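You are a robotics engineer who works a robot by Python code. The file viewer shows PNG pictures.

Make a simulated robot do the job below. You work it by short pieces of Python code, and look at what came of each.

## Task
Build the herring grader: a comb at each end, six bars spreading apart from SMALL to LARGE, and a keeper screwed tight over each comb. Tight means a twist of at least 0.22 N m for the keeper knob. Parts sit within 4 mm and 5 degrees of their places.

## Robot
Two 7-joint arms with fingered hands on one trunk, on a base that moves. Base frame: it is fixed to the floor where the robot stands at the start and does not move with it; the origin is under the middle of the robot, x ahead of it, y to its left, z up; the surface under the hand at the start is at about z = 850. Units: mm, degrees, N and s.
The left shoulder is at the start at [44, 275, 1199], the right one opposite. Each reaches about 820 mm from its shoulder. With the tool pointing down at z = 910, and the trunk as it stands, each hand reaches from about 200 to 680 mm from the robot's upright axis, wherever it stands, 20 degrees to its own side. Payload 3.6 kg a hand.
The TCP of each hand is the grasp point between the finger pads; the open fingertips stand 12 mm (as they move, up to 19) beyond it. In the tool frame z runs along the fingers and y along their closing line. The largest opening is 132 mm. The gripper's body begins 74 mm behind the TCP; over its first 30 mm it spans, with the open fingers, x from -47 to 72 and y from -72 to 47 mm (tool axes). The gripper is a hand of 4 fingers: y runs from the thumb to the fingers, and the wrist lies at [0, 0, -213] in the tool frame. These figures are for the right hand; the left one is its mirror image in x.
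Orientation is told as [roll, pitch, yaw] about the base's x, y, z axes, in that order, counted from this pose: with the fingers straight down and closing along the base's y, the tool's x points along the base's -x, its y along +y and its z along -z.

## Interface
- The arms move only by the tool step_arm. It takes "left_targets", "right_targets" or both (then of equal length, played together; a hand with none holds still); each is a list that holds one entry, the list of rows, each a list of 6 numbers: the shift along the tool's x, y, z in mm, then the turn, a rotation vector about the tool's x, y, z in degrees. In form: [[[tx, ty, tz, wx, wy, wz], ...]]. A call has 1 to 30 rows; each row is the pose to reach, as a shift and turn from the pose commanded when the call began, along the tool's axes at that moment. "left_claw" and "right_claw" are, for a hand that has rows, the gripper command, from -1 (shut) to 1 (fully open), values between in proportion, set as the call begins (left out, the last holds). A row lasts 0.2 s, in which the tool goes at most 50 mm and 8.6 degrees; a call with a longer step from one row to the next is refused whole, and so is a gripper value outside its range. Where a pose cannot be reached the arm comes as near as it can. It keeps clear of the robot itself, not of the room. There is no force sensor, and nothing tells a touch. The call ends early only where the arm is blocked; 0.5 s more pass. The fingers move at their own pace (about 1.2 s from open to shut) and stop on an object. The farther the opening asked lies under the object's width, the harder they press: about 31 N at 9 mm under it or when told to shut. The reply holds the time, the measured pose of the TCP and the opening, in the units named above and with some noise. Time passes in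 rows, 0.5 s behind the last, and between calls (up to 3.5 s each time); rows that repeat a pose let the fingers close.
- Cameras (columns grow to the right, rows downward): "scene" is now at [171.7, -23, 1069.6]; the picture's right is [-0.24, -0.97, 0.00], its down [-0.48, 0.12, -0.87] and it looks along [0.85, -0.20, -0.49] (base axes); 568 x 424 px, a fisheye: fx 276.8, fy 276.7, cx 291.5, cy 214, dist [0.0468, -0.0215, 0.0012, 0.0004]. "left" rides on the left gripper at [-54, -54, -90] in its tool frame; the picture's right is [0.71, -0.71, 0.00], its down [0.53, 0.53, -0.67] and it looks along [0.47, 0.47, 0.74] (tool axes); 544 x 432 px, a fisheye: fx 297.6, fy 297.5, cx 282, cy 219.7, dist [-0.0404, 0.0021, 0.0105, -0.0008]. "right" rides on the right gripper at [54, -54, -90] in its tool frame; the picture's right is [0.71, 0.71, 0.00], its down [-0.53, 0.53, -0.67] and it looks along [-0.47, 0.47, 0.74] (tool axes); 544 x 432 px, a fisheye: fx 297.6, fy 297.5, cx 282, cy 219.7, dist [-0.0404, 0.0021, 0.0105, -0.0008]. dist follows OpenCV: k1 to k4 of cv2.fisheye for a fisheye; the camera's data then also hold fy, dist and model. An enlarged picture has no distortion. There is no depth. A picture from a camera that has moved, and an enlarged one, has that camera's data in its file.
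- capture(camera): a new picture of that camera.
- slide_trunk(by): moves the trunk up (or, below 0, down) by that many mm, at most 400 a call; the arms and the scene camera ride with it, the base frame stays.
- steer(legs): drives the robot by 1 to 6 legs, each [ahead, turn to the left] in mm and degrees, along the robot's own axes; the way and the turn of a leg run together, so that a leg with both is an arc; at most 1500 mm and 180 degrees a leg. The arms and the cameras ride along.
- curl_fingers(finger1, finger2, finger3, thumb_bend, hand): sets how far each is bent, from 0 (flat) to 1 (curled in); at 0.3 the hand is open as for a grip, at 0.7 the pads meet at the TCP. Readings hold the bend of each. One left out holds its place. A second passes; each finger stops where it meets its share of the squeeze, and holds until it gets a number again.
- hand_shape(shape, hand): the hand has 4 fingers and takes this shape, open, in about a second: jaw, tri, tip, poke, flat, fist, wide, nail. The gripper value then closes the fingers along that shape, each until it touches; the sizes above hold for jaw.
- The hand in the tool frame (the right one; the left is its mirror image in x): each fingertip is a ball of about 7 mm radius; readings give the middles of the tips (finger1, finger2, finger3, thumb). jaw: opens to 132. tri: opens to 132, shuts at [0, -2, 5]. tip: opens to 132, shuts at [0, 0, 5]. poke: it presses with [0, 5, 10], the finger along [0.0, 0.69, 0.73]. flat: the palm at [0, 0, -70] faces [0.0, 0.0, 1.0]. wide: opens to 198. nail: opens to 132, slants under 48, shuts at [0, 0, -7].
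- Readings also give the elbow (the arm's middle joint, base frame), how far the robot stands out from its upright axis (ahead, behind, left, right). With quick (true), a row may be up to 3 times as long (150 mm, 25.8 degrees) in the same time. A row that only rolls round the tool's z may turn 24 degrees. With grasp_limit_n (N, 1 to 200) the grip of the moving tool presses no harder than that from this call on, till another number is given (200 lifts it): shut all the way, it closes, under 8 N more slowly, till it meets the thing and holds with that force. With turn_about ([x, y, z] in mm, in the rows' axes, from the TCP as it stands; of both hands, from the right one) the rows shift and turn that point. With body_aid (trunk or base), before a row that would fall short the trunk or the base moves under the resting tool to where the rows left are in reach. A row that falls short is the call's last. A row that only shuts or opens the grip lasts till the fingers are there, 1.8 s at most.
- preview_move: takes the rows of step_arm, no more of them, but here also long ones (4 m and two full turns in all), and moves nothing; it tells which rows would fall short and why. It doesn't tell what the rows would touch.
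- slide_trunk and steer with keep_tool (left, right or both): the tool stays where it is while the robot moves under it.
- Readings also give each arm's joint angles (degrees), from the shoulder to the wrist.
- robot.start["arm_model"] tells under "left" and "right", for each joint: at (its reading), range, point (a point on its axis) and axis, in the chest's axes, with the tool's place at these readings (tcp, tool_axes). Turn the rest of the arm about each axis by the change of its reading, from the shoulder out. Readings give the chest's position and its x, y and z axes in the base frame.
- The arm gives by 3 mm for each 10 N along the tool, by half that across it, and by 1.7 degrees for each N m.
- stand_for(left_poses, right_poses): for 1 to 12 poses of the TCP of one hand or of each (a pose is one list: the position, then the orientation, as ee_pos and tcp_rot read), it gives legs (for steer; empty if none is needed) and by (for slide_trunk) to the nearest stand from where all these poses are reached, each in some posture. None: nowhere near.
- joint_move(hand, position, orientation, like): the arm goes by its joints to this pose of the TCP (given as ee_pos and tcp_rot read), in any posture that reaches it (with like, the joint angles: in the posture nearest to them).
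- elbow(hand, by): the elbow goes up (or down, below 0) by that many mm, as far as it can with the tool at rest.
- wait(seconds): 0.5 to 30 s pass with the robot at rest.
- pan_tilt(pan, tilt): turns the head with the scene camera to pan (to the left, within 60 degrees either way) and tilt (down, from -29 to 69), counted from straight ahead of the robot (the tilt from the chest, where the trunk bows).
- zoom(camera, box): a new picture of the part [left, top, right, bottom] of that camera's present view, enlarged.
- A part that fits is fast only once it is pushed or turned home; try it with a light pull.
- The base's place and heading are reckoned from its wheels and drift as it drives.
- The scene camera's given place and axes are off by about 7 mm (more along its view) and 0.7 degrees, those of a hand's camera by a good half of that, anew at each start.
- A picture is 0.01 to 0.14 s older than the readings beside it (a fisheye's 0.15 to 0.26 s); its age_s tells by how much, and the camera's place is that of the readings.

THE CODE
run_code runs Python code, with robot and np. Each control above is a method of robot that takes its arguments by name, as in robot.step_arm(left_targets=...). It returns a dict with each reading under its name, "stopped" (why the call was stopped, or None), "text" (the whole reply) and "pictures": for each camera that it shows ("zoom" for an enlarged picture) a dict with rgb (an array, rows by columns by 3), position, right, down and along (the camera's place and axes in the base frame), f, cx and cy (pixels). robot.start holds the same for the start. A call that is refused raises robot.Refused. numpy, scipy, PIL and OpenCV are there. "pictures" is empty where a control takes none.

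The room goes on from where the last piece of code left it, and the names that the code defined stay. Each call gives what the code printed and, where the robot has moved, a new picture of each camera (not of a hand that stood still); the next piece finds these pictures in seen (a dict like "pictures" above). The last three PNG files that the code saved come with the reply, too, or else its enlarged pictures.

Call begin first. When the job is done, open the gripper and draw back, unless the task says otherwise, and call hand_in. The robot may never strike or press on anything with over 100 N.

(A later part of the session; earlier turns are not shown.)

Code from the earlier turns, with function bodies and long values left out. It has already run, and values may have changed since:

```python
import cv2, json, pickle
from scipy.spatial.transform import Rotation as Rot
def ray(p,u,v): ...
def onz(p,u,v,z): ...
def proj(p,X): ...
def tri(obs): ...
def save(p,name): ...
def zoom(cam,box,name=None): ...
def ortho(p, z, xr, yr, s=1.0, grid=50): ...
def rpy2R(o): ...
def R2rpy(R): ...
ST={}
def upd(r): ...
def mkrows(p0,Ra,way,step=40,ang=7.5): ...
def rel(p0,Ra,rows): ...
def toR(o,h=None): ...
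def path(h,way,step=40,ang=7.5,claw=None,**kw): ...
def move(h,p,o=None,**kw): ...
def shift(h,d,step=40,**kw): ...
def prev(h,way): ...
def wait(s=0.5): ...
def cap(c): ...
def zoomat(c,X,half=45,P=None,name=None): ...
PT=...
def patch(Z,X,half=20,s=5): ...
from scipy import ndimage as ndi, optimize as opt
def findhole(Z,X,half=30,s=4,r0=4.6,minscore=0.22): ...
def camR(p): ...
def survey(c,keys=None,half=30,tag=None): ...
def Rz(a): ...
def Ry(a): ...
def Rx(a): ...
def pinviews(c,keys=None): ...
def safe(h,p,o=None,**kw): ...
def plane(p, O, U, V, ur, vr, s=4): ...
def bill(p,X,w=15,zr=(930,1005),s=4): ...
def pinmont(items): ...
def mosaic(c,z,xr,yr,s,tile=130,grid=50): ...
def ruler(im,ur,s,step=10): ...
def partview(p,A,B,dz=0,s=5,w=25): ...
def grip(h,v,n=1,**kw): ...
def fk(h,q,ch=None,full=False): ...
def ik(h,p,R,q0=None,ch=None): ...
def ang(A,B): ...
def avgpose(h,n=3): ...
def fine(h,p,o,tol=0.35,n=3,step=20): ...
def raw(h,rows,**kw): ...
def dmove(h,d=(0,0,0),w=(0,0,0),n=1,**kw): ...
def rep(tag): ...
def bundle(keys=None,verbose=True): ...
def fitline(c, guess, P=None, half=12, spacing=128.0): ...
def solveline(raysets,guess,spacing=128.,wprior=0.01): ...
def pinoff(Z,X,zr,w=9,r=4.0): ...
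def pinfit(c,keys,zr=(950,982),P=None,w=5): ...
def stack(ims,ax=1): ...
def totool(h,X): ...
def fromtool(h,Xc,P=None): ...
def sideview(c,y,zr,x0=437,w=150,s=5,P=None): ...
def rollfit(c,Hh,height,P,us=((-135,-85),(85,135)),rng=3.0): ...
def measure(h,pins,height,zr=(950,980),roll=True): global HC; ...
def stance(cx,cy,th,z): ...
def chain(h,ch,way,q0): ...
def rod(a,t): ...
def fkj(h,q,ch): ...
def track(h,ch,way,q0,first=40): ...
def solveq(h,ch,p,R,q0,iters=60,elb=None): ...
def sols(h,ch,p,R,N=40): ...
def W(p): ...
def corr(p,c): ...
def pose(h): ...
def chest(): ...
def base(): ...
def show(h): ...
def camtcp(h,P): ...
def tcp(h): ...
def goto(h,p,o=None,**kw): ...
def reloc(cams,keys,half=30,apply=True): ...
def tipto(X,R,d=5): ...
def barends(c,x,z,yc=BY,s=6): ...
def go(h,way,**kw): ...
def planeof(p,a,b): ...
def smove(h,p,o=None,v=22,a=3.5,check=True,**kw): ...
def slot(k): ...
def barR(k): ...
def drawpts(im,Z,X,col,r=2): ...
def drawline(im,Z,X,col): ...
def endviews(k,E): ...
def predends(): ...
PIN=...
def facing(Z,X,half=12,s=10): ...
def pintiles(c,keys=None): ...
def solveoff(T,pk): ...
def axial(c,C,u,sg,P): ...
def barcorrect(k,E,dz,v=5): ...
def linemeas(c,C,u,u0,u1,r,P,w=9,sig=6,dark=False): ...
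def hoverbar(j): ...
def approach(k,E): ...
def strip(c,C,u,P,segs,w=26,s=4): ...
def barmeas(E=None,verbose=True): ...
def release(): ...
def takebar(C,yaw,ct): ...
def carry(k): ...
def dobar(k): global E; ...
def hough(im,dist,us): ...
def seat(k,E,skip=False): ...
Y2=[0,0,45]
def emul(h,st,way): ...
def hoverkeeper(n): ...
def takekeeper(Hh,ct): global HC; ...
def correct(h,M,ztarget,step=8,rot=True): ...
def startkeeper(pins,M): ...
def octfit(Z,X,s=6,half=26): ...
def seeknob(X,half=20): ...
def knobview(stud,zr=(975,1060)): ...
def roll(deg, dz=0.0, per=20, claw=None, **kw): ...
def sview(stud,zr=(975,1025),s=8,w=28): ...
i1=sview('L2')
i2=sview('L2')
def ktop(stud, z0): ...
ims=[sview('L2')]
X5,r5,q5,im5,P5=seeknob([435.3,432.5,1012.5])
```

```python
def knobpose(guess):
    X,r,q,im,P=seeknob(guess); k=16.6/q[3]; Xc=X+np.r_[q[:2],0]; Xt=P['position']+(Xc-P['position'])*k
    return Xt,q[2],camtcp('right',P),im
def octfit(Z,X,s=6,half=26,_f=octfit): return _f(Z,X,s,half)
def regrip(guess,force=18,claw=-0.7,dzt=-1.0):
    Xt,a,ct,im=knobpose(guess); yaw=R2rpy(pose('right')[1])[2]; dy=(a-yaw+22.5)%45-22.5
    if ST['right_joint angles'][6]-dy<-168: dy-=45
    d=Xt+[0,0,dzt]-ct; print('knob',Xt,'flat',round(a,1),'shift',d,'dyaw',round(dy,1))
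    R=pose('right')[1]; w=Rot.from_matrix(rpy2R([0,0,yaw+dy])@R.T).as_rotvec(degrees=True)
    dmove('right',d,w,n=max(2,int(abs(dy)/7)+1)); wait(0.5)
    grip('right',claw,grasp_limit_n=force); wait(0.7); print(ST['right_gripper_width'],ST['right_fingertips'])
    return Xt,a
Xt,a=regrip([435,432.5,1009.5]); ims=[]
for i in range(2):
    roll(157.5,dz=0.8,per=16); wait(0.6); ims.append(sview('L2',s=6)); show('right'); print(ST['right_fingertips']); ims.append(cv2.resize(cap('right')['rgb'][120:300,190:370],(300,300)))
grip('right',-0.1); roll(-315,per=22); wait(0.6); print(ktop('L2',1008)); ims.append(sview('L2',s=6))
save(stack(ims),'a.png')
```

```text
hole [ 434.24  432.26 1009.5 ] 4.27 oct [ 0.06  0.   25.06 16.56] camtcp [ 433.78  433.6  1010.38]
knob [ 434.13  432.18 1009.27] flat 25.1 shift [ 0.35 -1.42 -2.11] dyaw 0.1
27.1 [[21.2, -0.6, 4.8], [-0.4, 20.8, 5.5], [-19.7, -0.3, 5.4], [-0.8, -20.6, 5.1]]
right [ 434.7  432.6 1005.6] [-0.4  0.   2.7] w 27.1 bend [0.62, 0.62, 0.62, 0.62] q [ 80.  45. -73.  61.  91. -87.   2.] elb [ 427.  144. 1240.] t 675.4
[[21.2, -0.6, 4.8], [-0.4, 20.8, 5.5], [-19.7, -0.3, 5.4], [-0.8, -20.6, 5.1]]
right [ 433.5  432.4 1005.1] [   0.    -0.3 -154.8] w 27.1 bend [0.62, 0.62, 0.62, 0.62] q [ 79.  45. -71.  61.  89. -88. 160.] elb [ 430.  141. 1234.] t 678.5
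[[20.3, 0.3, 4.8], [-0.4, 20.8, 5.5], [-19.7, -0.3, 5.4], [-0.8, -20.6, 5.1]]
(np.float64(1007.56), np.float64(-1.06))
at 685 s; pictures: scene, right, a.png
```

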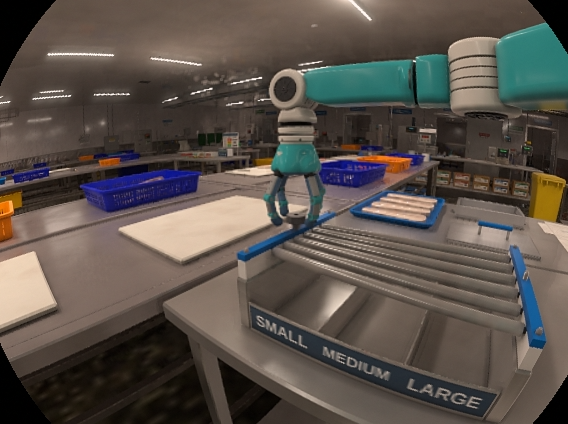

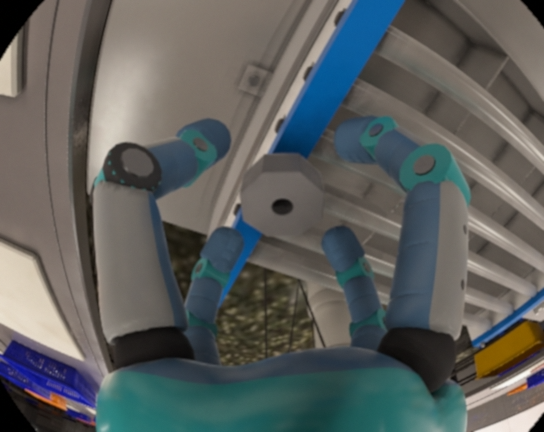

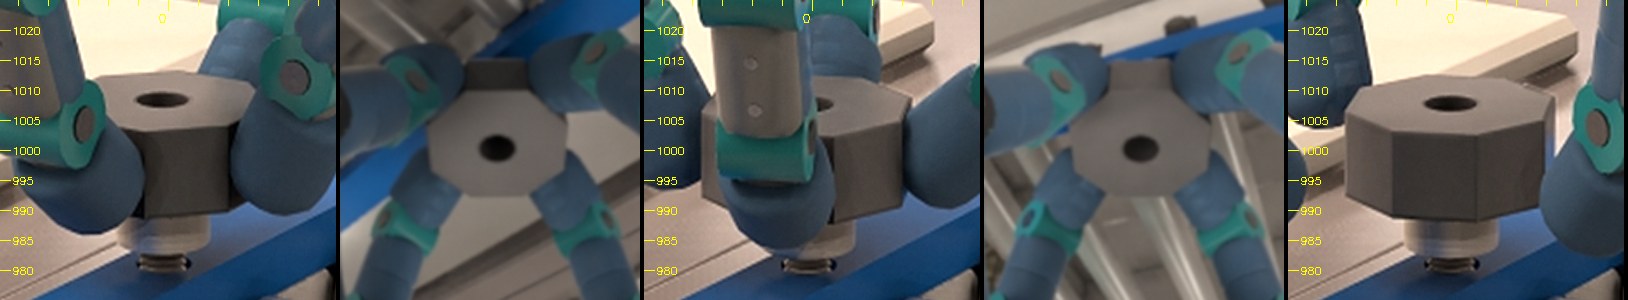

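```python
def slipnow(guess):
    P=corr(cap('right'),'right'); Z=corr(zoomat('right',guess,70,P),'right'); res,im,sc=findhole(Z,np.array(guess,float),10,r0=4.3,minscore=0.1)
    X=res[0] if res else np.array(guess,float); q,im=octfit(Z,X); yaw=R2rpy(pose('right')[1])[2]
    Rc=camR(P); cy=np.degrees(np.arctan2(Rc[1,0],Rc[0,0]))
    return (q[2]-yaw+22.5)%45-22.5,yaw,q[2],im,cy
def stroke(guess,total=315,part=105,stop=4):
    s0,y0,_,im,c0=slipnow(guess); done=0; ims=[im]
    while done<total-1e-6:
        p=min(part,total-done); r=roll(p,dz=p/360*1.25,per=12); wait(0.5); done+=p
        s,y,a,im,c=slipnow(guess); lag=((c-c0+done)+180)%360-180; ims.append(im)
        print(f'turned {done:.0f} knob-in-hand {s-s0:.1f} wrist lag {lag:.2f} knob flat {a%45:.1f}',ST['right_gripper_width'],ST['right_fingertips'])
        if r.get('stopped') or abs(s-s0)>stop: return done,True,ims
    return done,False,ims
G=np.array([434.2,432.3,1008.0])
Xt,a=regrip(G); done,hit,ims=stroke(G-[0,0,0.5])
if not hit:
    grip('right',-0.1); roll(-315,per=22); wait(0.6); print(ktop('L2',1007)); G[2]-=1.1
    Xt,a=regrip(G); done,hit,ims=stroke(G-[0,0,0.5],part=63)
save(stack([cv2.resize(i,(240,240)) for i in ims]),'a.png'); print(done,hit)
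```

```text
hole [ 435.    432.12 1008.  ] 4.26 oct [ 0.08  0.   25.67 16.5 ] camtcp [ 434.86  431.98 1007.09]
knob [ 434.69  431.93 1007.48] flat 25.7 shift [-0.17 -0.05 -0.62] dyaw 0.7
30.7 [[21.1, -0.5, 4.7], [0.2, 20.7, 3.9], [-21.5, -0.1, 4.4], [-0.2, -21.1, 4.8]]
turned 105 knob-in-hand -0.1 wrist lag 0.40 knob flat 11.2 31.5 [[19.9, 0.0, 3.9], [0.0, 20.8, 3.5], [-20.6, -0.7, 3.1], [0.1, -20.6, 3.3]]
turned 210 knob-in-hand 0.4 wrist lag 0.27 knob flat 41.5 31.5 [[20.1, 0.2, 4.9], [0.4, 20.8, 4.2], [-21.4, 0.0, 4.0], [0.1, -20.6, 3.3]]
turned 315 knob-in-hand -0.6 wrist lag 0.50 knob flat 26.0 31.5 [[20.1, 0.2, 4.9], [0.4, 20.8, 4.2], [-21.4, 0.0, 4.0], [0.1, -20.6, 3.3]]
(np.float64(1006.44), np.float64(-1.31))
hole [ 432.58  429.95 1006.9 ] 4.29 oct [ 0.07  0.03 26.34 16.63] camtcp [ 432.66  429.9  1006.19]
knob [ 432.75  430.04 1007.04] flat 26.3 shift [ 0.09  0.14 -0.15] dyaw 0.6
28.4 [[20.0, 0.5, 5.0], [0.1, 20.7, 4.8], [-19.5, 0.4, 4.8], [0.8, -20.6, 4.7]]
turned 63 knob-in-hand -0.1 wrist lag 0.23 knob flat 8.9 28.4 [[20.0, 0.5, 5.0], [0.1, 20.7, 4.8], [-19.5, 0.4, 4.8], [0.8, -20.6, 4.7]]
turned 126 knob-in-hand 0.6 wrist lag 0.28 knob flat 36.7 28.4 [[21.6, -0.2, 5.0], [0.1, 20.7, 4.8], [-19.5, 0.4, 4.8], [0.8, -20.6, 4.7]]
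turned 189 knob-in-hand 0.1 wrist lag -0.49 knob flat 17.7 28.3 [[20.3, -0.1, 5.1], [0.1, 20.7, 4.8], [-19.5, 0.4, 4.8], [0.8, -20.6, 4.7]]
turned 252 knob-in-hand 0.0 wrist lag -0.27 knob flat 44.7 28.2 [[20.1, 0.1, 5.1], [0.1, 20.7, 4.8], [-19.5, 0.4, 4.8], [0.8, -20.6, 4.7]]
turned 315 knob-in-hand 0.1 wrist lag 0.06 knob flat 27.1 28.1 [[20.1, 0.1, 5.1], [0.1, 20.7, 4.8], [-19.5, 0.4, 4.8], [0.8, -20.6, 4.7]]
315 False
at 720 s; pictures: scene, right, a.png
```

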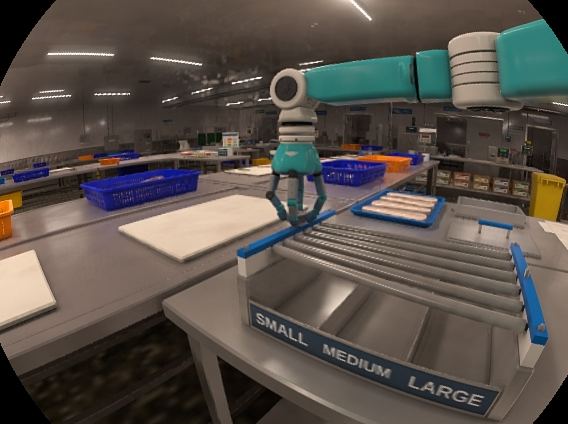

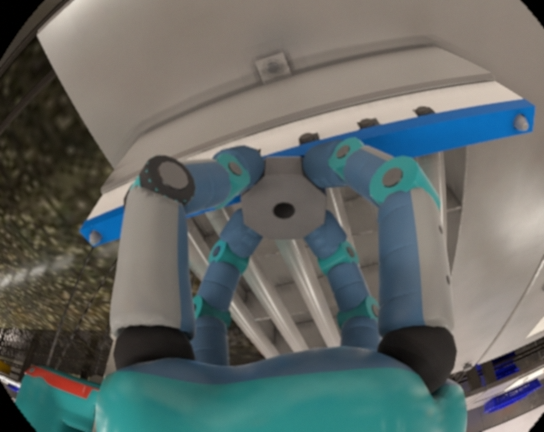

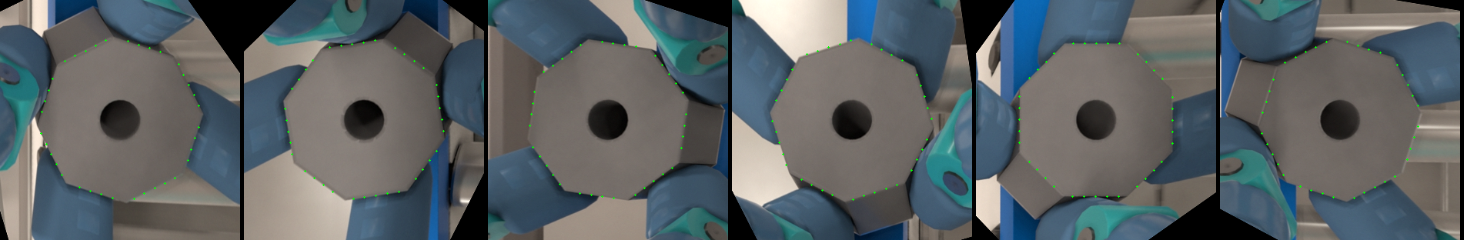

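```python
grip('right',-0.1); roll(-315,per=22); wait(0.6); print(ktop('L2',1006)); i0=sview('L2'); G[2]-=1.1
Xt,a=regrip(G); done,hit,ims=stroke(G-[0,0,0.3],total=300,part=30)
save(stack([i0,sview('L2')]+[cv2.resize(i,(240,240)) for i in ims[-2:]]),'a.png'); print(done,hit); show('right')
```

```text
(np.float64(1005.44), np.float64(-1.19))
hole [ 433.7   431.04 1005.8 ] 4.3 oct [ 0.07 -0.01 26.6  16.63] camtcp [ 433.36  431.16 1004.49]
knob [ 433.9   431.09 1005.97] flat 26.6 shift [ 0.54 -0.07  0.47] dyaw 0.4
28.1 [[19.8, 0.1, 4.9], [0.1, 21.1, 4.1], [-20.3, -0.3, 4.6], [-0.1, -20.1, 4.8]]
turned 30 knob-in-hand -0.6 wrist lag 0.23 knob flat 42.0 28.1 [[19.8, 0.1, 4.9], [0.1, 21.1, 4.1], [-20.3, -0.3, 4.6], [-0.1, -20.1, 4.8]]
turned 60 knob-in-hand -0.8 wrist lag 0.05 knob flat 11.6 28.1 [[19.8, 0.1, 4.9], [0.1, 21.1, 4.1], [-20.3, -0.3, 4.6], [-0.1, -20.1, 4.8]]
turned 90 knob-in-hand -0.1 wrist lag 0.26 knob flat 27.5 28.1 [[19.8, 0.1, 4.9], [0.1, 21.1, 4.1], [-20.3, -0.3, 4.6], [-0.1, -20.1, 4.8]]
turned 120 knob-in-hand -0.1 wrist lag 0.03 knob flat 42.3 28.0 [[19.8, 0.1, 4.9], [0.1, 21.1, 4.1], [-20.3, -0.3, 4.6], [-0.1, -20.1, 4.8]]
turned 150 knob-in-hand -0.2 wrist lag -0.18 knob flat 11.9 27.9 [[20.7, 0.3, 5.2], [0.1, 21.1, 4.1], [-20.3, -0.3, 4.6], [-0.1, -20.1, 4.8]]
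turned 180 knob-in-hand -0.2 wrist lag -0.05 knob flat 27.0 27.8 [[20.3, -0.3, 5.0], [0.1, 21.1, 4.1], [-20.3, -0.3, 4.6], [-0.1, -20.1, 4.8]]
turned 210 knob-in-hand -0.2 wrist lag 0.27 knob flat 42.6 27.8 [[20.3, -0.3, 5.0], [0.1, 21.1, 4.1], [-20.3, -0.3, 4.6], [-0.1, -20.1, 4.8]]
turned 240 knob-in-hand -0.1 wrist lag 0.06 knob flat 12.4 27.8 [[20.3, -0.3, 5.0], [0.1, 21.1, 4.1], [-20.3, -0.3, 4.6], [-0.1, -20.1, 4.8]]
turned 270 knob-in-hand 0.3 wrist lag -0.14 knob flat 27.5 27.8 [[20.3, -0.3, 5.0], [0.1, 21.1, 4.1], [-20.3, -0.3, 4.6], [-0.1, -20.1, 4.8]]
turned 300 knob-in-hand 0.1 wrist lag -0.00 knob flat 42.4 27.8 [[20.3, -0.3, 5.0], [0.1, 21.1, 4.1], [-20.3, -0.3, 4.6], [-0.1, -20.1, 4.8]]
300 False
right [ 433.6  432.4 1001.8] [  -0.1    0.1 -138.3] w 27.8 bend [0.62, 0.62, 0.62, 0.62] q [ 81.  46. -75.  61.  92. -86. 143.] elb [ 430.  141. 1235.] t 745.4
at 745 s; pictures: scene, right, a.png
```

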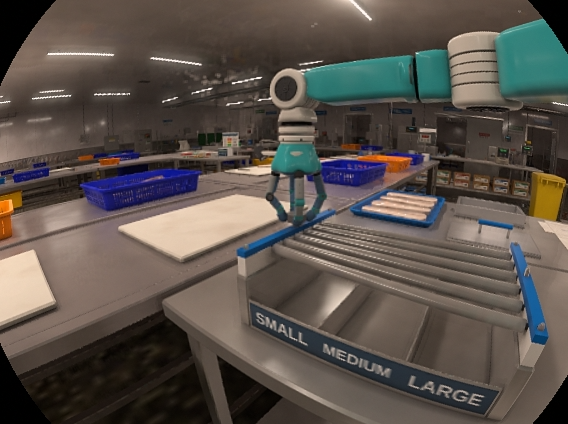

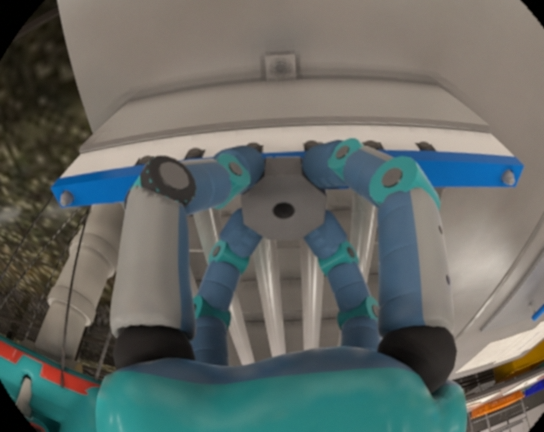

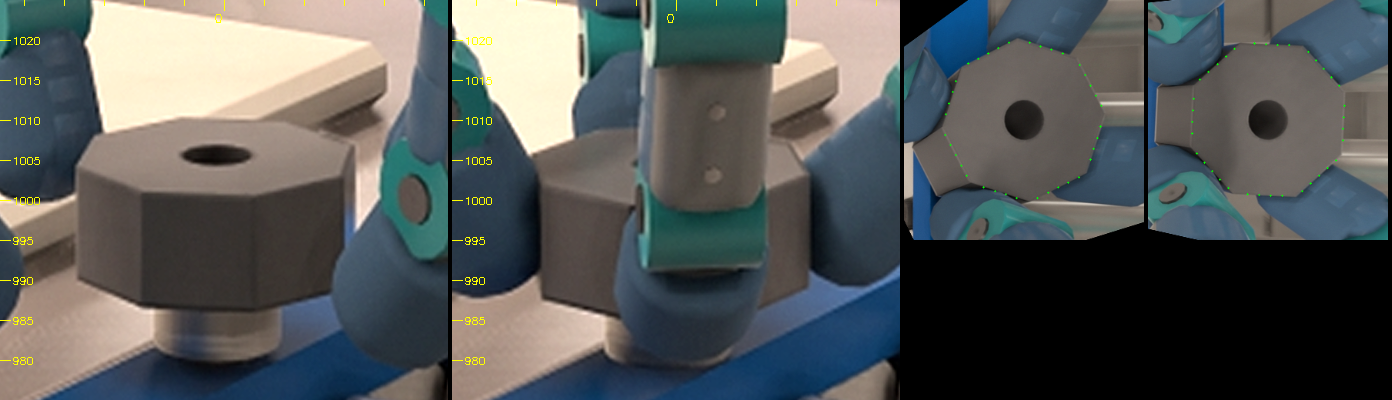

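```python
grip('right',-0.1); roll(-300,per=22); wait(0.6); print(ktop('L2',1005)); i0=sview('L2'); G[2]-=1.0
Xt,a=regrip(G,dzt=-0.3); done,hit,ims=stroke(G-[0,0,0.3],total=280,part=20)
save(stack([i0,sview('L2')]+[cv2.resize(i,(240,240)) for i in ims[-2:]]),'a.png'); print(done,hit); show('right')
```

```text
(np.float64(1004.31), np.float64(-0.94))
hole [ 433.65  430.91 1004.8 ] 4.26 oct [ 0.02  0.06 42.54 16.5 ] camtcp [ 433.93  430.48 1002.71]
knob [ 433.25  430.75 1004.24] flat 42.5 shift [-0.68  0.27  1.23] dyaw -29.3
30.7 [[21.0, -0.1, 3.9], [0.3, 20.7, 4.9], [-19.5, 0.6, 4.1], [-0.2, -20.1, 4.0]]
turned 20 knob-in-hand -0.0 wrist lag 0.01 knob flat 22.0 30.7 [[21.0, -0.1, 3.9], [0.3, 20.7, 4.9], [-19.5, 0.6, 4.1], [-0.2, -20.1, 4.0]]
turned 40 knob-in-hand 1.2 wrist lag 0.45 knob flat 3.5 30.7 [[21.0, -0.1, 3.9], [0.3, 20.7, 4.9], [-19.5, 0.6, 4.1], [-0.2, -20.1, 4.0]]
turned 60 knob-in-hand 0.2 wrist lag 0.20 knob flat 27.2 30.7 [[21.0, -0.1, 3.9], [0.3, 20.7, 4.9], [-19.5, 0.6, 4.1], [-0.2, -20.1, 4.0]]
turned 80 knob-in-hand 0.3 wrist lag 0.09 knob flat 7.3 30.7 [[21.0, -0.1, 3.9], [0.3, 20.7, 4.9], [-19.5, 0.6, 4.1], [-0.2, -20.1, 4.0]]
turned 100 knob-in-hand 0.7 wrist lag 0.13 knob flat 32.7 30.7 [[21.0, -0.1, 3.9], [0.3, 20.7, 4.9], [-19.5, 0.6, 4.1], [-0.2, -20.1, 4.0]]
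turned 120 knob-in-hand 0.5 wrist lag 0.53 knob flat 12.9 30.7 [[21.0, -0.1, 3.9], [0.3, 20.7, 4.9], [-19.5, 0.6, 4.1], [-0.2, -20.1, 4.0]]
turned 140 knob-in-hand 0.8 wrist lag 0.54 knob flat 38.2 30.7 [[21.0, -0.1, 3.9], [0.3, 20.7, 4.9], [-19.5, 0.6, 4.1], [-0.2, -20.1, 4.0]]
turned 160 knob-in-hand 1.2 wrist lag 0.36 knob flat 18.3 30.7 [[21.0, -0.1, 3.9], [0.3, 20.7, 4.9], [-19.5, 0.6, 4.1], [-0.2, -20.1, 4.0]]
turned 180 knob-in-hand 0.9 wrist lag 0.05 knob flat 42.9 30.7 [[21.0, -0.1, 3.9], [0.3, 20.7, 4.9], [-19.5, 0.6, 4.1], [-0.2, -20.1, 4.0]]
turned 200 knob-in-hand 0.0 wrist lag 0.50 knob flat 22.4 30.7 [[21.0, -0.1, 3.9], [0.3, 20.7, 4.9], [-19.5, 0.6, 4.1], [-0.2, -20.1, 4.0]]
turned 220 knob-in-hand 0.7 wrist lag 0.34 knob flat 2.8 30.7 [[19.8, -0.7, 3.8], [0.3, 20.7, 4.9], [-19.7, 0.3, 4.6], [-0.2, -20.1, 4.0]]
turned 240 knob-in-hand 0.6 wrist lag 0.18 knob flat 27.9 30.8 [[19.8, -0.7, 3.8], [0.2, 21.1, 3.5], [-19.7, 0.3, 4.6], [-0.2, -20.1, 4.0]]
turned 260 knob-in-hand 1.1 wrist lag 0.31 knob flat 8.3 31.0 [[20.5, -1.1, 4.3], [-0.2, 20.9, 4.5], [-19.8, 0.9, 3.9], [-0.2, -20.1, 4.0]]
turned 280 knob-in-hand 2.4 wrist lag 0.53 knob flat 34.7 31.0 [[20.5, -1.1, 4.3], [-0.2, 20.9, 4.5], [-19.8, 0.9, 3.9], [-0.2, -20.1, 4.0]]
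280 False
right [ 434.2  432.4 1001.6] [  -0.1   -0.2 -147.2] w 31.0 bend [0.62, 0.62, 0.62, 0.61] q [ 73.  42. -60.  60.  80. -91. 151.] elb [ 424.  143. 1213.] t 775.4
at 775 s; pictures: scene, right, a.png
```

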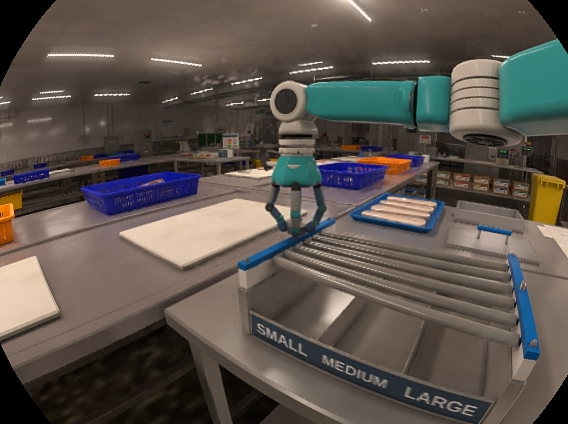

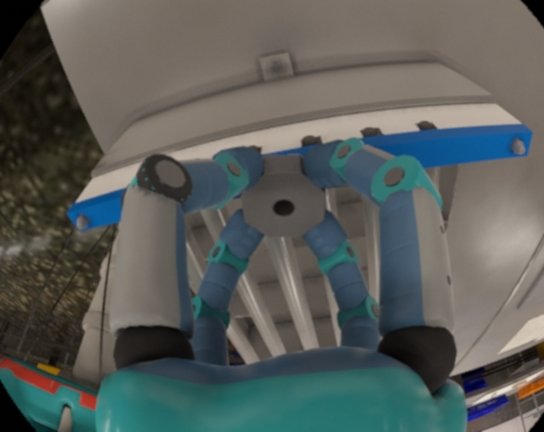

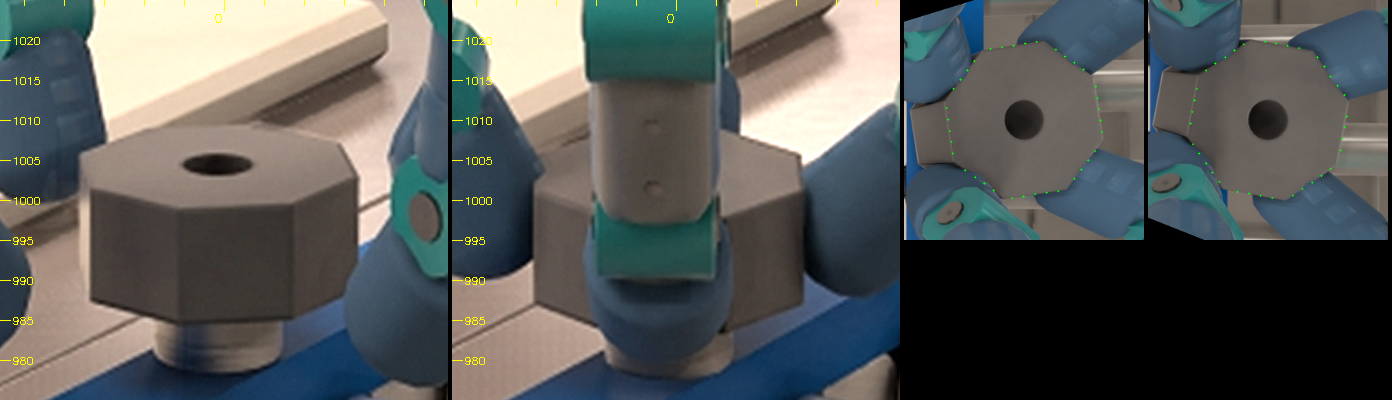

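```python
grip('right',-0.1); roll(-225,per=22); wait(0.6); print(ktop('L2',1004)); i0=sview('L2'); G[2]=1003.8
Xt,a=regrip(G,force=200,claw=-1,dzt=-0.3); done,hit,ims=stroke(G,total=160,part=10,stop=7)
save(stack([i0,sview('L2')]+[cv2.resize(i,(240,240)) for i in ims[-2:]]),'a.png'); print(done,hit); show('right')
```

```text
(np.float64(1003.56), np.float64(-1.31))
hole [ 434.22  431.35 1003.8 ] 4.32 oct [-0.03  0.03 34.8  16.54] camtcp [ 434.13  430.61 1003.09]
knob [ 434.05  431.61 1003.47] flat 34.8 shift [-0.08  1.    0.08] dyaw 2.4
30.1 [[20.7, 0.1, 3.6], [-0.2, 18.6, 3.6], [-18.6, -0.1, 4.6], [-0.1, -19.7, 3.5]]
turned 10 knob-in-hand 1.6 wrist lag 0.46 knob flat 26.9 30.0 [[20.7, 0.1, 3.6], [-0.2, 18.6, 3.6], [-18.0, -0.4, 4.1], [-0.1, -19.7, 3.5]]
turned 20 knob-in-hand 1.1 wrist lag 0.49 knob flat 16.6 30.1 [[20.7, 0.1, 3.6], [-0.2, 18.6, 3.6], [-19.3, 0.4, 3.5], [-0.1, -19.7, 3.5]]
turned 30 knob-in-hand 1.4 wrist lag 0.51 knob flat 6.9 30.1 [[20.7, 0.1, 3.6], [-0.2, 18.6, 3.6], [-17.8, 0.2, 3.8], [-0.1, -19.7, 3.5]]
turned 40 knob-in-hand 1.2 wrist lag 0.61 knob flat 41.9 30.1 [[20.7, 0.1, 3.6], [-0.2, 18.6, 3.6], [-18.9, 0.1, 3.8], [-0.1, -19.7, 3.5]]
turned 50 knob-in-hand 1.7 wrist lag 0.53 knob flat 32.2 30.1 [[20.7, 0.1, 3.6], [-0.2, 18.6, 3.6], [-18.9, 0.1, 3.8], [-0.1, -19.7, 3.5]]
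turned 60 knob-in-hand 2.1 wrist lag 0.67 knob flat 22.8 30.1 [[20.7, 0.1, 3.6], [-0.2, 18.6, 3.6], [-18.9, 0.1, 3.8], [-0.1, -19.7, 3.5]]
turned 70 knob-in-hand 2.5 wrist lag 0.72 knob flat 13.1 30.0 [[20.7, 0.1, 3.6], [-0.2, 18.6, 3.6], [-18.9, 0.1, 3.8], [-0.6, -20.7, 4.7]]
turned 80 knob-in-hand 2.5 wrist lag 0.57 knob flat 3.1 30.1 [[20.7, 0.1, 3.6], [-0.2, 18.6, 3.6], [-18.9, 0.1, 3.8], [-0.6, -20.7, 4.7]]
turned 90 knob-in-hand 2.3 wrist lag 0.75 knob flat 38.1 30.1 [[20.7, 0.1, 3.6], [-0.2, 18.6, 3.6], [-18.9, 0.1, 3.8], [-0.6, -20.7, 4.7]]
turned 100 knob-in-hand 4.5 wrist lag 0.97 knob flat 30.7 30.1 [[20.7, 0.1, 3.6], [-0.2, 18.6, 3.6], [-18.9, 0.1, 3.8], [-0.6, -20.7, 4.7]]
turned 110 knob-in-hand 4.8 wrist lag 1.05 knob flat 20.8 30.1 [[20.7, 0.1, 3.6], [-0.2, 18.6, 3.6], [-18.9, 0.1, 3.8], [-0.6, -20.7, 4.7]]
turned 120 knob-in-hand 9.6 wrist lag 2.31 knob flat 16.8 30.3 [[20.7, 0.1, 3.6], [-0.2, 18.6, 3.6], [-19.4, 0.1, 5.0], [-0.6, -20.7, 4.7]]
120 True
right [ 435.6  431.6 1001.1] [ -0.4  -0.2 -37.8] w 30.3 bend [0.62, 0.63, 0.63, 0.61] q [ 75.  43. -65.  60.  84. -90.  42.] elb [ 429.  145. 1223.] t 800.6
at 801 s; pictures: scene, right, a.png
```

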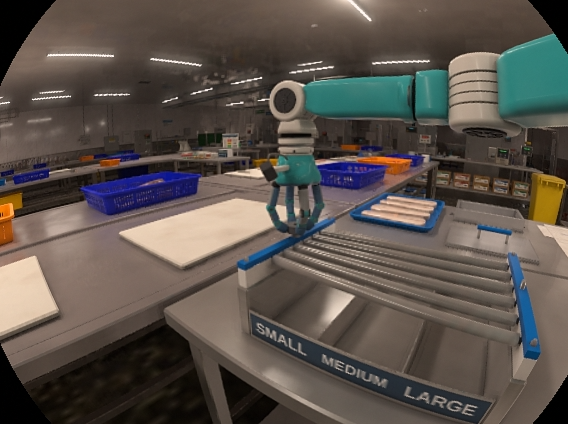

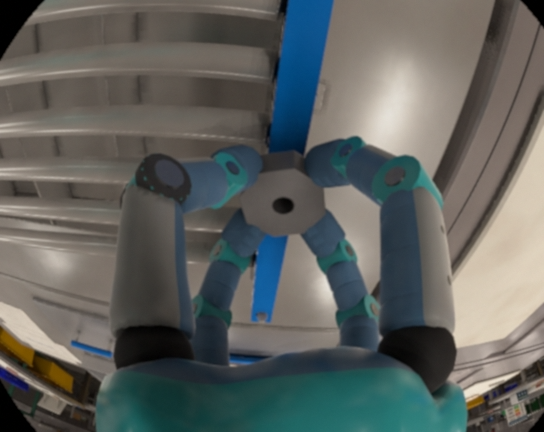

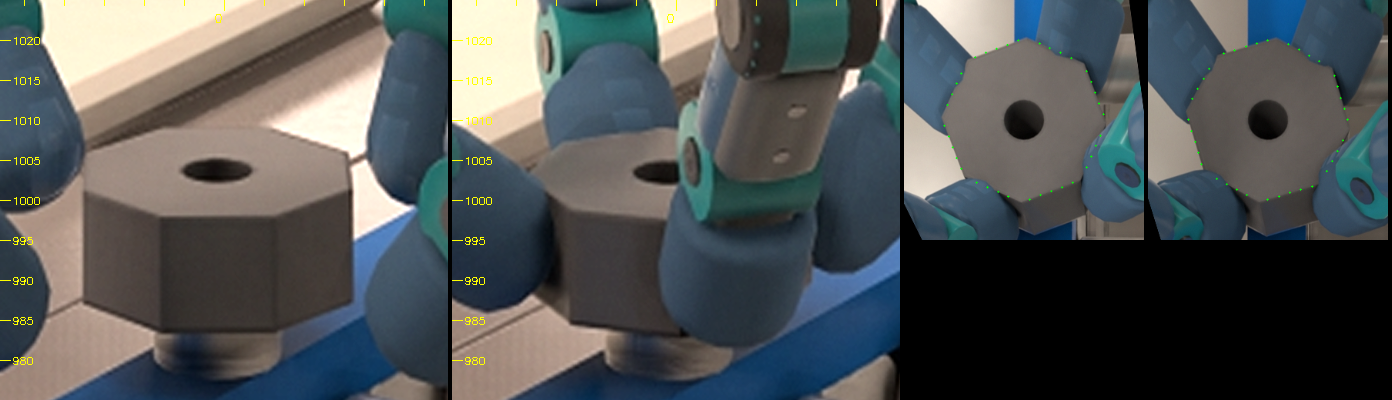

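```python
grip('right',-0.05); wait(1.0); s,y,a,im,c=slipnow(G); print('flat now',a%45,'yaw',y); i0=sview('L2')
dmove('right',[0,0,60],n=6); wait(0.7); show('right')
s,y,a,im2,c=slipnow(G); print('flat now',a%45)
save(stack([stack([i0,im,im2]),sideview('scene',424.5,(935,1015),s=5)],0),'a.png')
```

```text
flat now 17.297805933443165 yaw -40.14164293901914
right [ 435.2  434.2 1062. ] [ -0.4   0.  -40.1] w 62.7 bend [0.51, 0.51, 0.51, 0.51] q [ 80.  44. -62.  60.  85. -96.  44.] elb [ 426.  145. 1249.] t 805.9
flat now 17.903261329101106
at 806 s; pictures: scene, right, a.png
```

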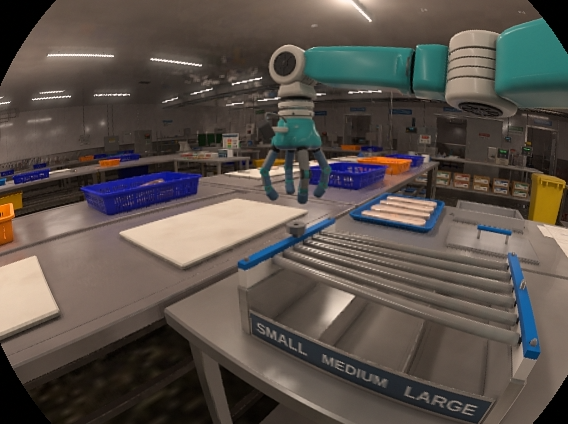

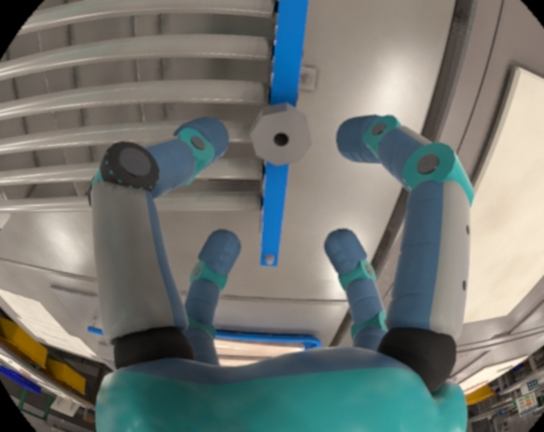

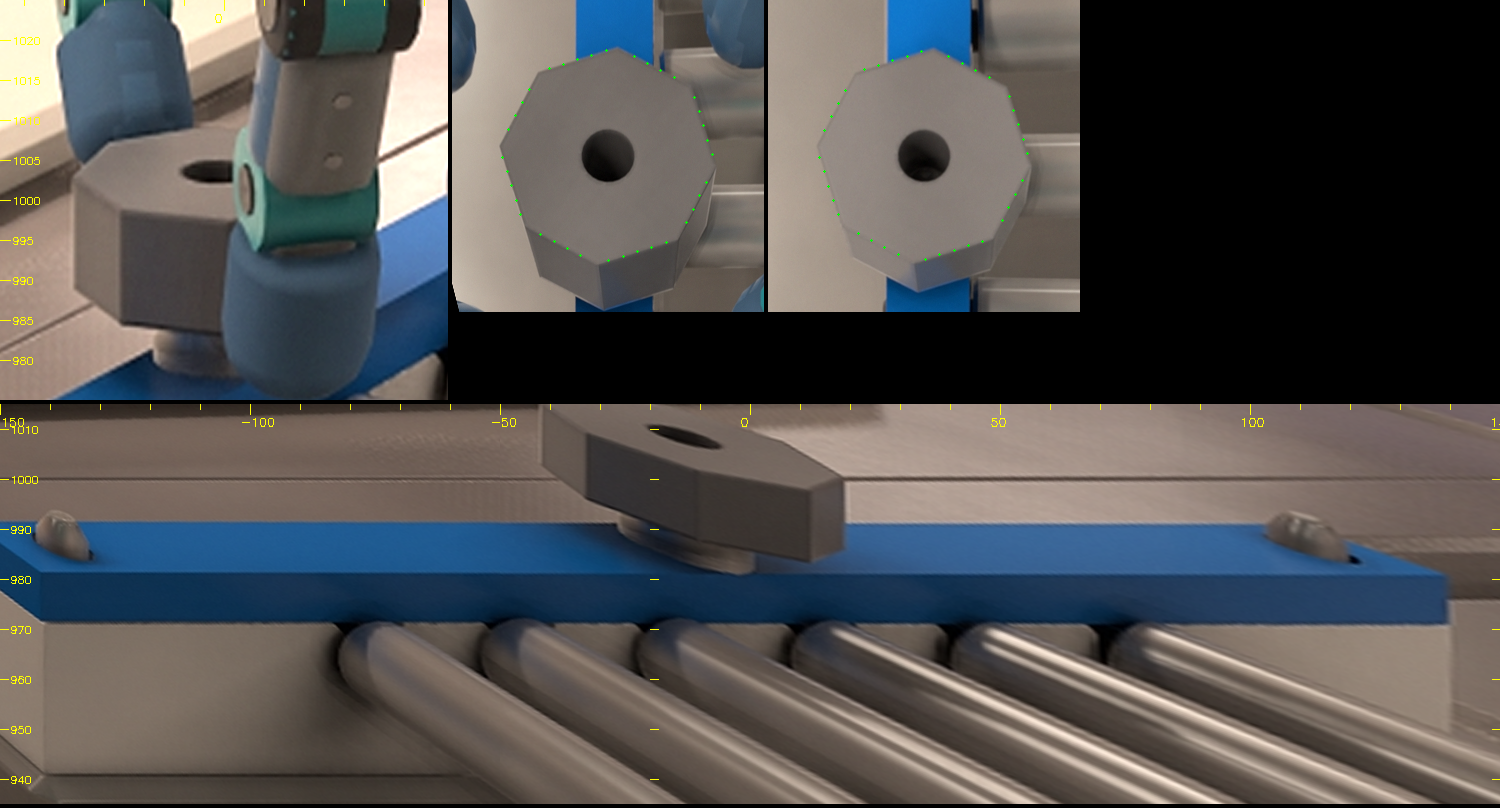

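```python
smove('right',[420,340,1130],[0,0,20],v=25); show('right'); print(base())
for st in [(0,-770,95,0),(0,-700,95,0),(-56,-650,90,-40),(0,-770,95,-40)]:
    b0=np.array(st[:2]); print(st,emul('right',st,[([600,-450,1080],[0,0,0]),([760,-547,960],[0,0,0]),([778,-547,873],[0,0,0]),([760,-547,960],[0,0,0]),([500,-400,1100],[0,0,20])]))
for st in [(-35,-370,95,0),(-35,-330,95,0),(-56,-330,90,0)]:
    print(st,emul('right',st,[([437,52,1060],[0,0,45]),([437,52,1000],[0,0,45])]))
```

```text
right [ 417.4  339.5 1130. ] [-0.  -0.3 20.3] w 62.7 bend [0.51, 0.51, 0.51, 0.51] q [  78.   63.  -57.   90.   94. -102.   -3.] elb [ 476.   60. 1278.] t 809.7
[-82.07  28.39  63.96]
(0, -770, 95, 0) every row is in reach
(0, -700, 95, 0) every row is in reach
(-56, -650, 90, -40) every row is in reach
(0, -770, 95, -40) every row is in reach
(-35, -370, 95, 0) every row is in reach
(-35, -330, 95, 0) every row is in reach
(-56, -330, 90, 0) every row is in reach
at 810 s; pictures: scene, right
```

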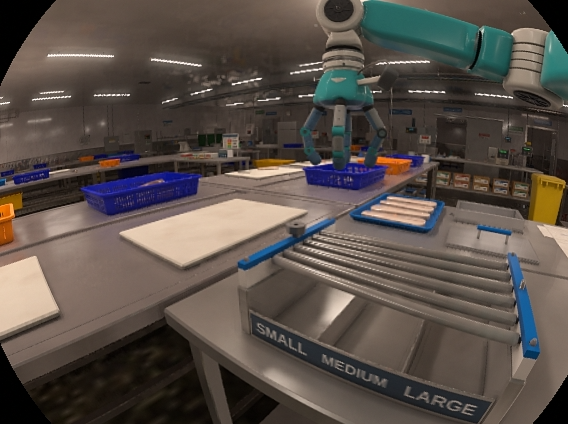

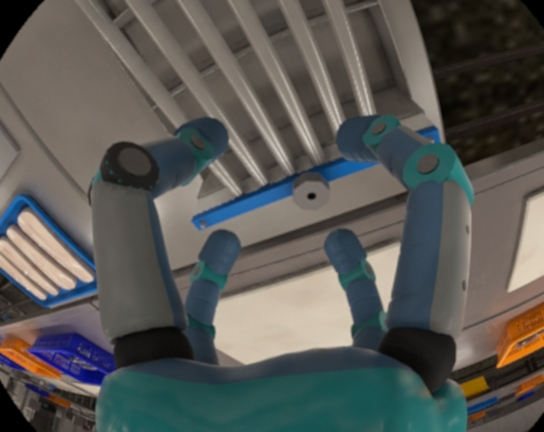

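```python
upd(robot.steer(legs=[[0,round(93.5-base()[2],1)]])); print(base())
upd(robot.steer(legs=[[-360,0]])); print(base())
robot.pan_tilt(pan=-60,tilt=45); wait(0.7); show('right')
```

```text
[-58.8   25.93  93.36]
[ -38.99 -331.11   93.36]
right [ 240.4  185.5 1130.1] [ 0.  -0.2 50. ] w 62.7 bend [0.51, 0.51, 0.51, 0.51] q [  79.   64.  -58.   90.   95. -101.   -2.] elb [ 427.  -29. 1285.] t 817.1
at 817 s; pictures: scene, right, left
```

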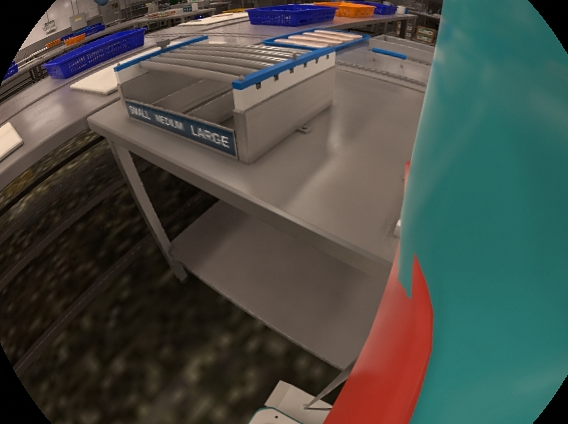

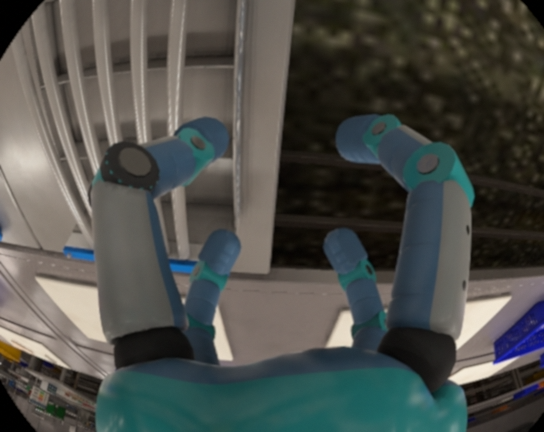

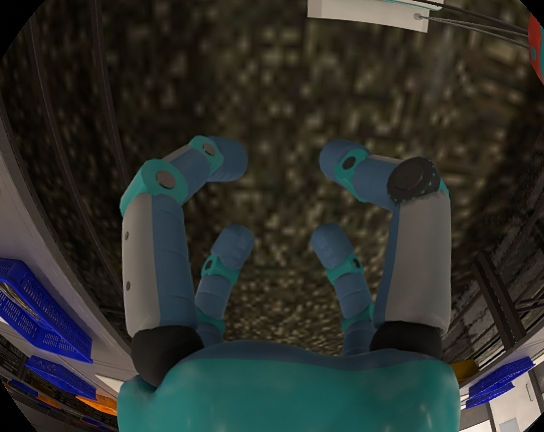

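```python
upd(robot.steer(legs=[[-385,0]])); print(base(),fkj('right',ST['right_joint angles'],chest())[3][1])
smove('right',[560,-380,1080],[0,0,0],v=25); smove('right',[750,-545,970],[0,0,0],v=22,right_claw=0.3); wait(0.7); show('right')
P=corr(cap('right'),'right'); Z=corr(zoomat('right',PT['n2'],70,P),'right'); res,im,sc=findhole(Z,np.array([778,-547,874.3]),36,r0=4.3); print(res); save(im,'a.png')
```

```text
[ -19.32 -717.36   93.56] [ 254.96 -659.81 1252.76]
right [ 747.9 -544.2  971. ] [0.  0.1 0.1] w 84.8 bend [0.44, 0.44, 0.44, 0.44] q [  42.  119. -103.   77.  141.  -50.  -52.] elb [ 550. -674. 1356.] t 827.0
(array([ 771.83, -552.24,  874.3 ]), np.float64(4.292904104851722))
at 827 s; pictures: scene, right, left, a.png
```

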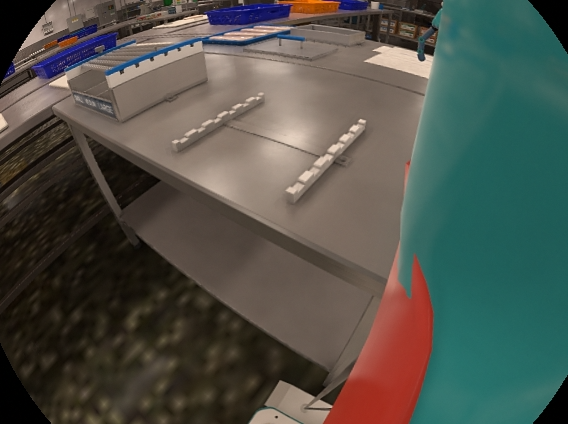

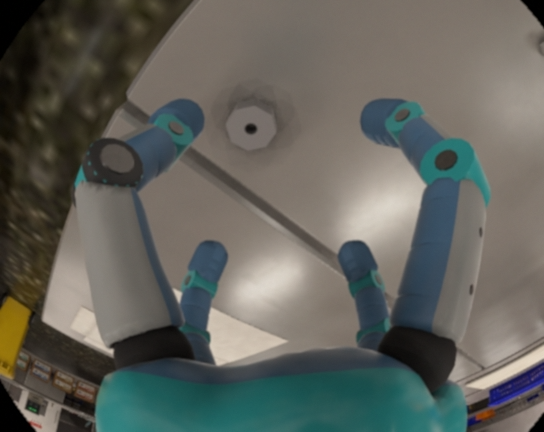

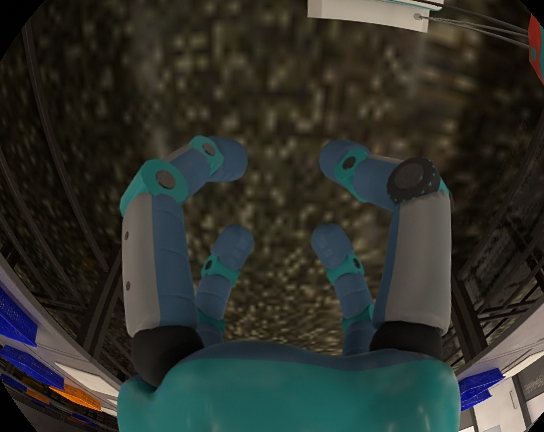

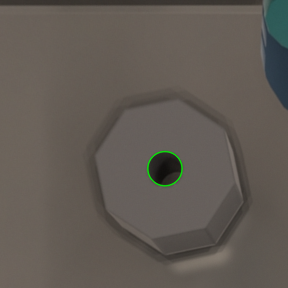

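```python
X,r,q,im,P=seeknob(res[0]); yawk=(q[2]+22.5)%45-22.5; print(yawk)
smove('right',pose('right')[0]+np.r_[X[:2],912]-camtcp('right',P),[0,0,yawk],v=12,right_claw=0.0); wait(0.7); show('right')
Xt,a,ct,im2=knobpose(X); print(Xt,a,ct)
d=Xt+[0,0,-0.3]-ct; print(d)
if np.abs(d[:2]).max()<4 and -42<d[2]<-34:
    dmove('right',d,n=8); wait(0.6); show('right')
    Xt,a,ct,im3=knobpose(Xt); print(Xt-ct)
    grip('right',-0.7,grasp_limit_n=18); wait(1.0); print(ST['right_gripper_width'],ST['right_fingertips'])
    dmove('right',[0,0,25],n=5); wait(0.6); print(ST['right_gripper_width'],ST['right_fingertips'])
    Xt,a,ct,im4=knobpose(Xt+[0,0,25]); print(Xt-ct); P=corr(cap('right'),'right'); KC=(Xt-P['position'])@camR(P); save(stack([im3,im4]),'a.png')
```

```text
hole [ 771.85 -552.14  874.3 ] 4.3 oct [-0.09 -0.02 11.98 16.56] camtcp [ 748.44 -545.09  971.51]
11.980862436902527
right [ 772.4 -550.8  909.9] [ 0.1 -0.1 11.8] w 66.0 bend [0.5, 0.5, 0.5, 0.5] q [  38.  107. -111.   65.  157.  -45.  -76.] elb [ 564. -639. 1308.] t 829.2
hole [ 772.25 -551.48  874.3 ] 4.34 oct [-0.12 -0.13 11.65 16.38] camtcp [ 772.55 -551.79  912.79]
[ 772.66 -550.77  872.58] 11.652088139655582 [ 772.55 -551.79  912.79]
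[  0.11   1.02 -40.51]
right [ 771.7 -549.4  869.8] [ 0.1 -0.1 11.8] w 66.0 bend [0.5, 0.5, 0.5, 0.5] q [  33.  101. -111.   60.  164.  -43.  -80.] elb [ 568. -623. 1275.] t 831.9
hole [ 773.43 -550.66  872.58] 4.43 oct [ 0.08  0.02 12.32 17.02] camtcp [ 772.87 -550.3   872.49]
[-0.39 -1.93  2.37]
31.9 [[21.5, 0.4, 4.8], [-0.2, 21.4, 3.9], [-20.1, 0.1, 3.8], [1.3, -20.3, 3.6]]
31.9 [[21.5, 0.4, 4.8], [-0.2, 21.4, 3.9], [-20.1, 0.1, 3.8], [1.3, -20.3, 3.6]]
hole [ 773.53 -549.87  899.86] 4.37 oct [ 0.05  0.06 12.97 16.74] camtcp [ 773.36 -551.    896.39]
[-0.13  0.63  4.21]
at 836 s; pictures: scene, right, a.png
```

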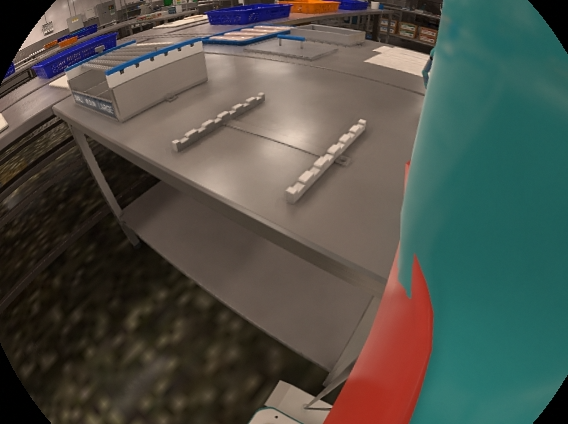

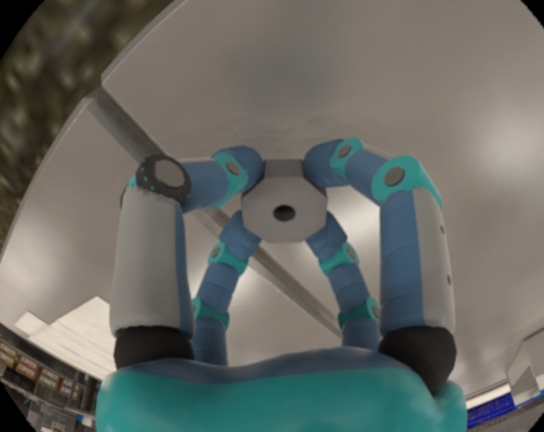

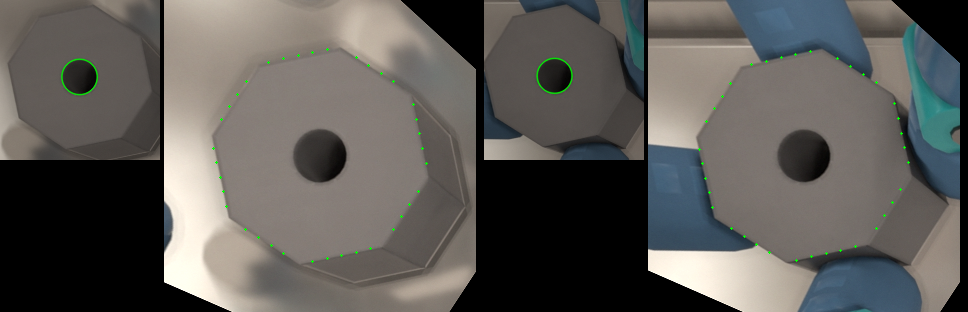

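```python
smove('right',[755,-545,980],None,v=16); smove('right',[580,-420,1085],[0,0,20],v=20); smove('right',[470,-340,1090],[0,0,45],v=20); show('right')
upd(robot.steer(legs=[[375,0]])); print(base(),fkj('right',ST['right_joint angles'],chest())[3][1]); print(ST['right_gripper_width'],ST['right_fingertips'])
robot.pan_tilt(pan=-55,tilt=18)
smove('right',[437,52.5,1055],Y2,v=14); wait(0.7); show('right')
def pintiles(c,keys=None,half=12):
    P=corr(cap(c),c); out={};ims=[]
    for k in keys or PIN:
        Z=corr(zoomat(c,PIN[k],45,P),c); im,U,V=facing(Z,PIN[k],half,120/half); cv2.drawMarker(im,(120,120),(0,255,0),cv2.MARKER_CROSS,9,1); cv2.putText(im,k,(2,12),0,0.45,(255,255,0),1); ims.append(im); out[k]=(U,V)
    return out,np.hstack(ims),P
T1,i1,Ps=pintiles('scene',['R1','R2','R3','L1','L3'],20); T2,i2,Pl=pintiles('right',['R1','R2','R3'],20); save(stack([i1,i2],0),'a.png')
```

```text
right [ 469.4 -342.1 1090.5] [ 0.   0.1 45.2] w 31.0 bend [0.62, 0.62, 0.62, 0.61] q [ 48. 108. -50. 110. 106. -82. -23.] elb [ 554. -619. 1338.] t 842.7
[ -39.09 -340.21   93.16] [ 234.98 -287.61 1244.12]
31.0 [[21.5, 0.4, 4.8], [-0.5, 21.1, 5.1], [-19.2, 0.2, 4.7], [1.3, -20.3, 3.6]]
right [ 436.9   52.5 1053.7] [-0.1 -0.3 45.1] w 31.1 bend [0.62, 0.62, 0.62, 0.61] q [ 47. 101. -51. 110. 100. -80. -19.] elb [ 535. -218. 1310.] t 848.9
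at 849 s; pictures: scene, right, left, a.png
```

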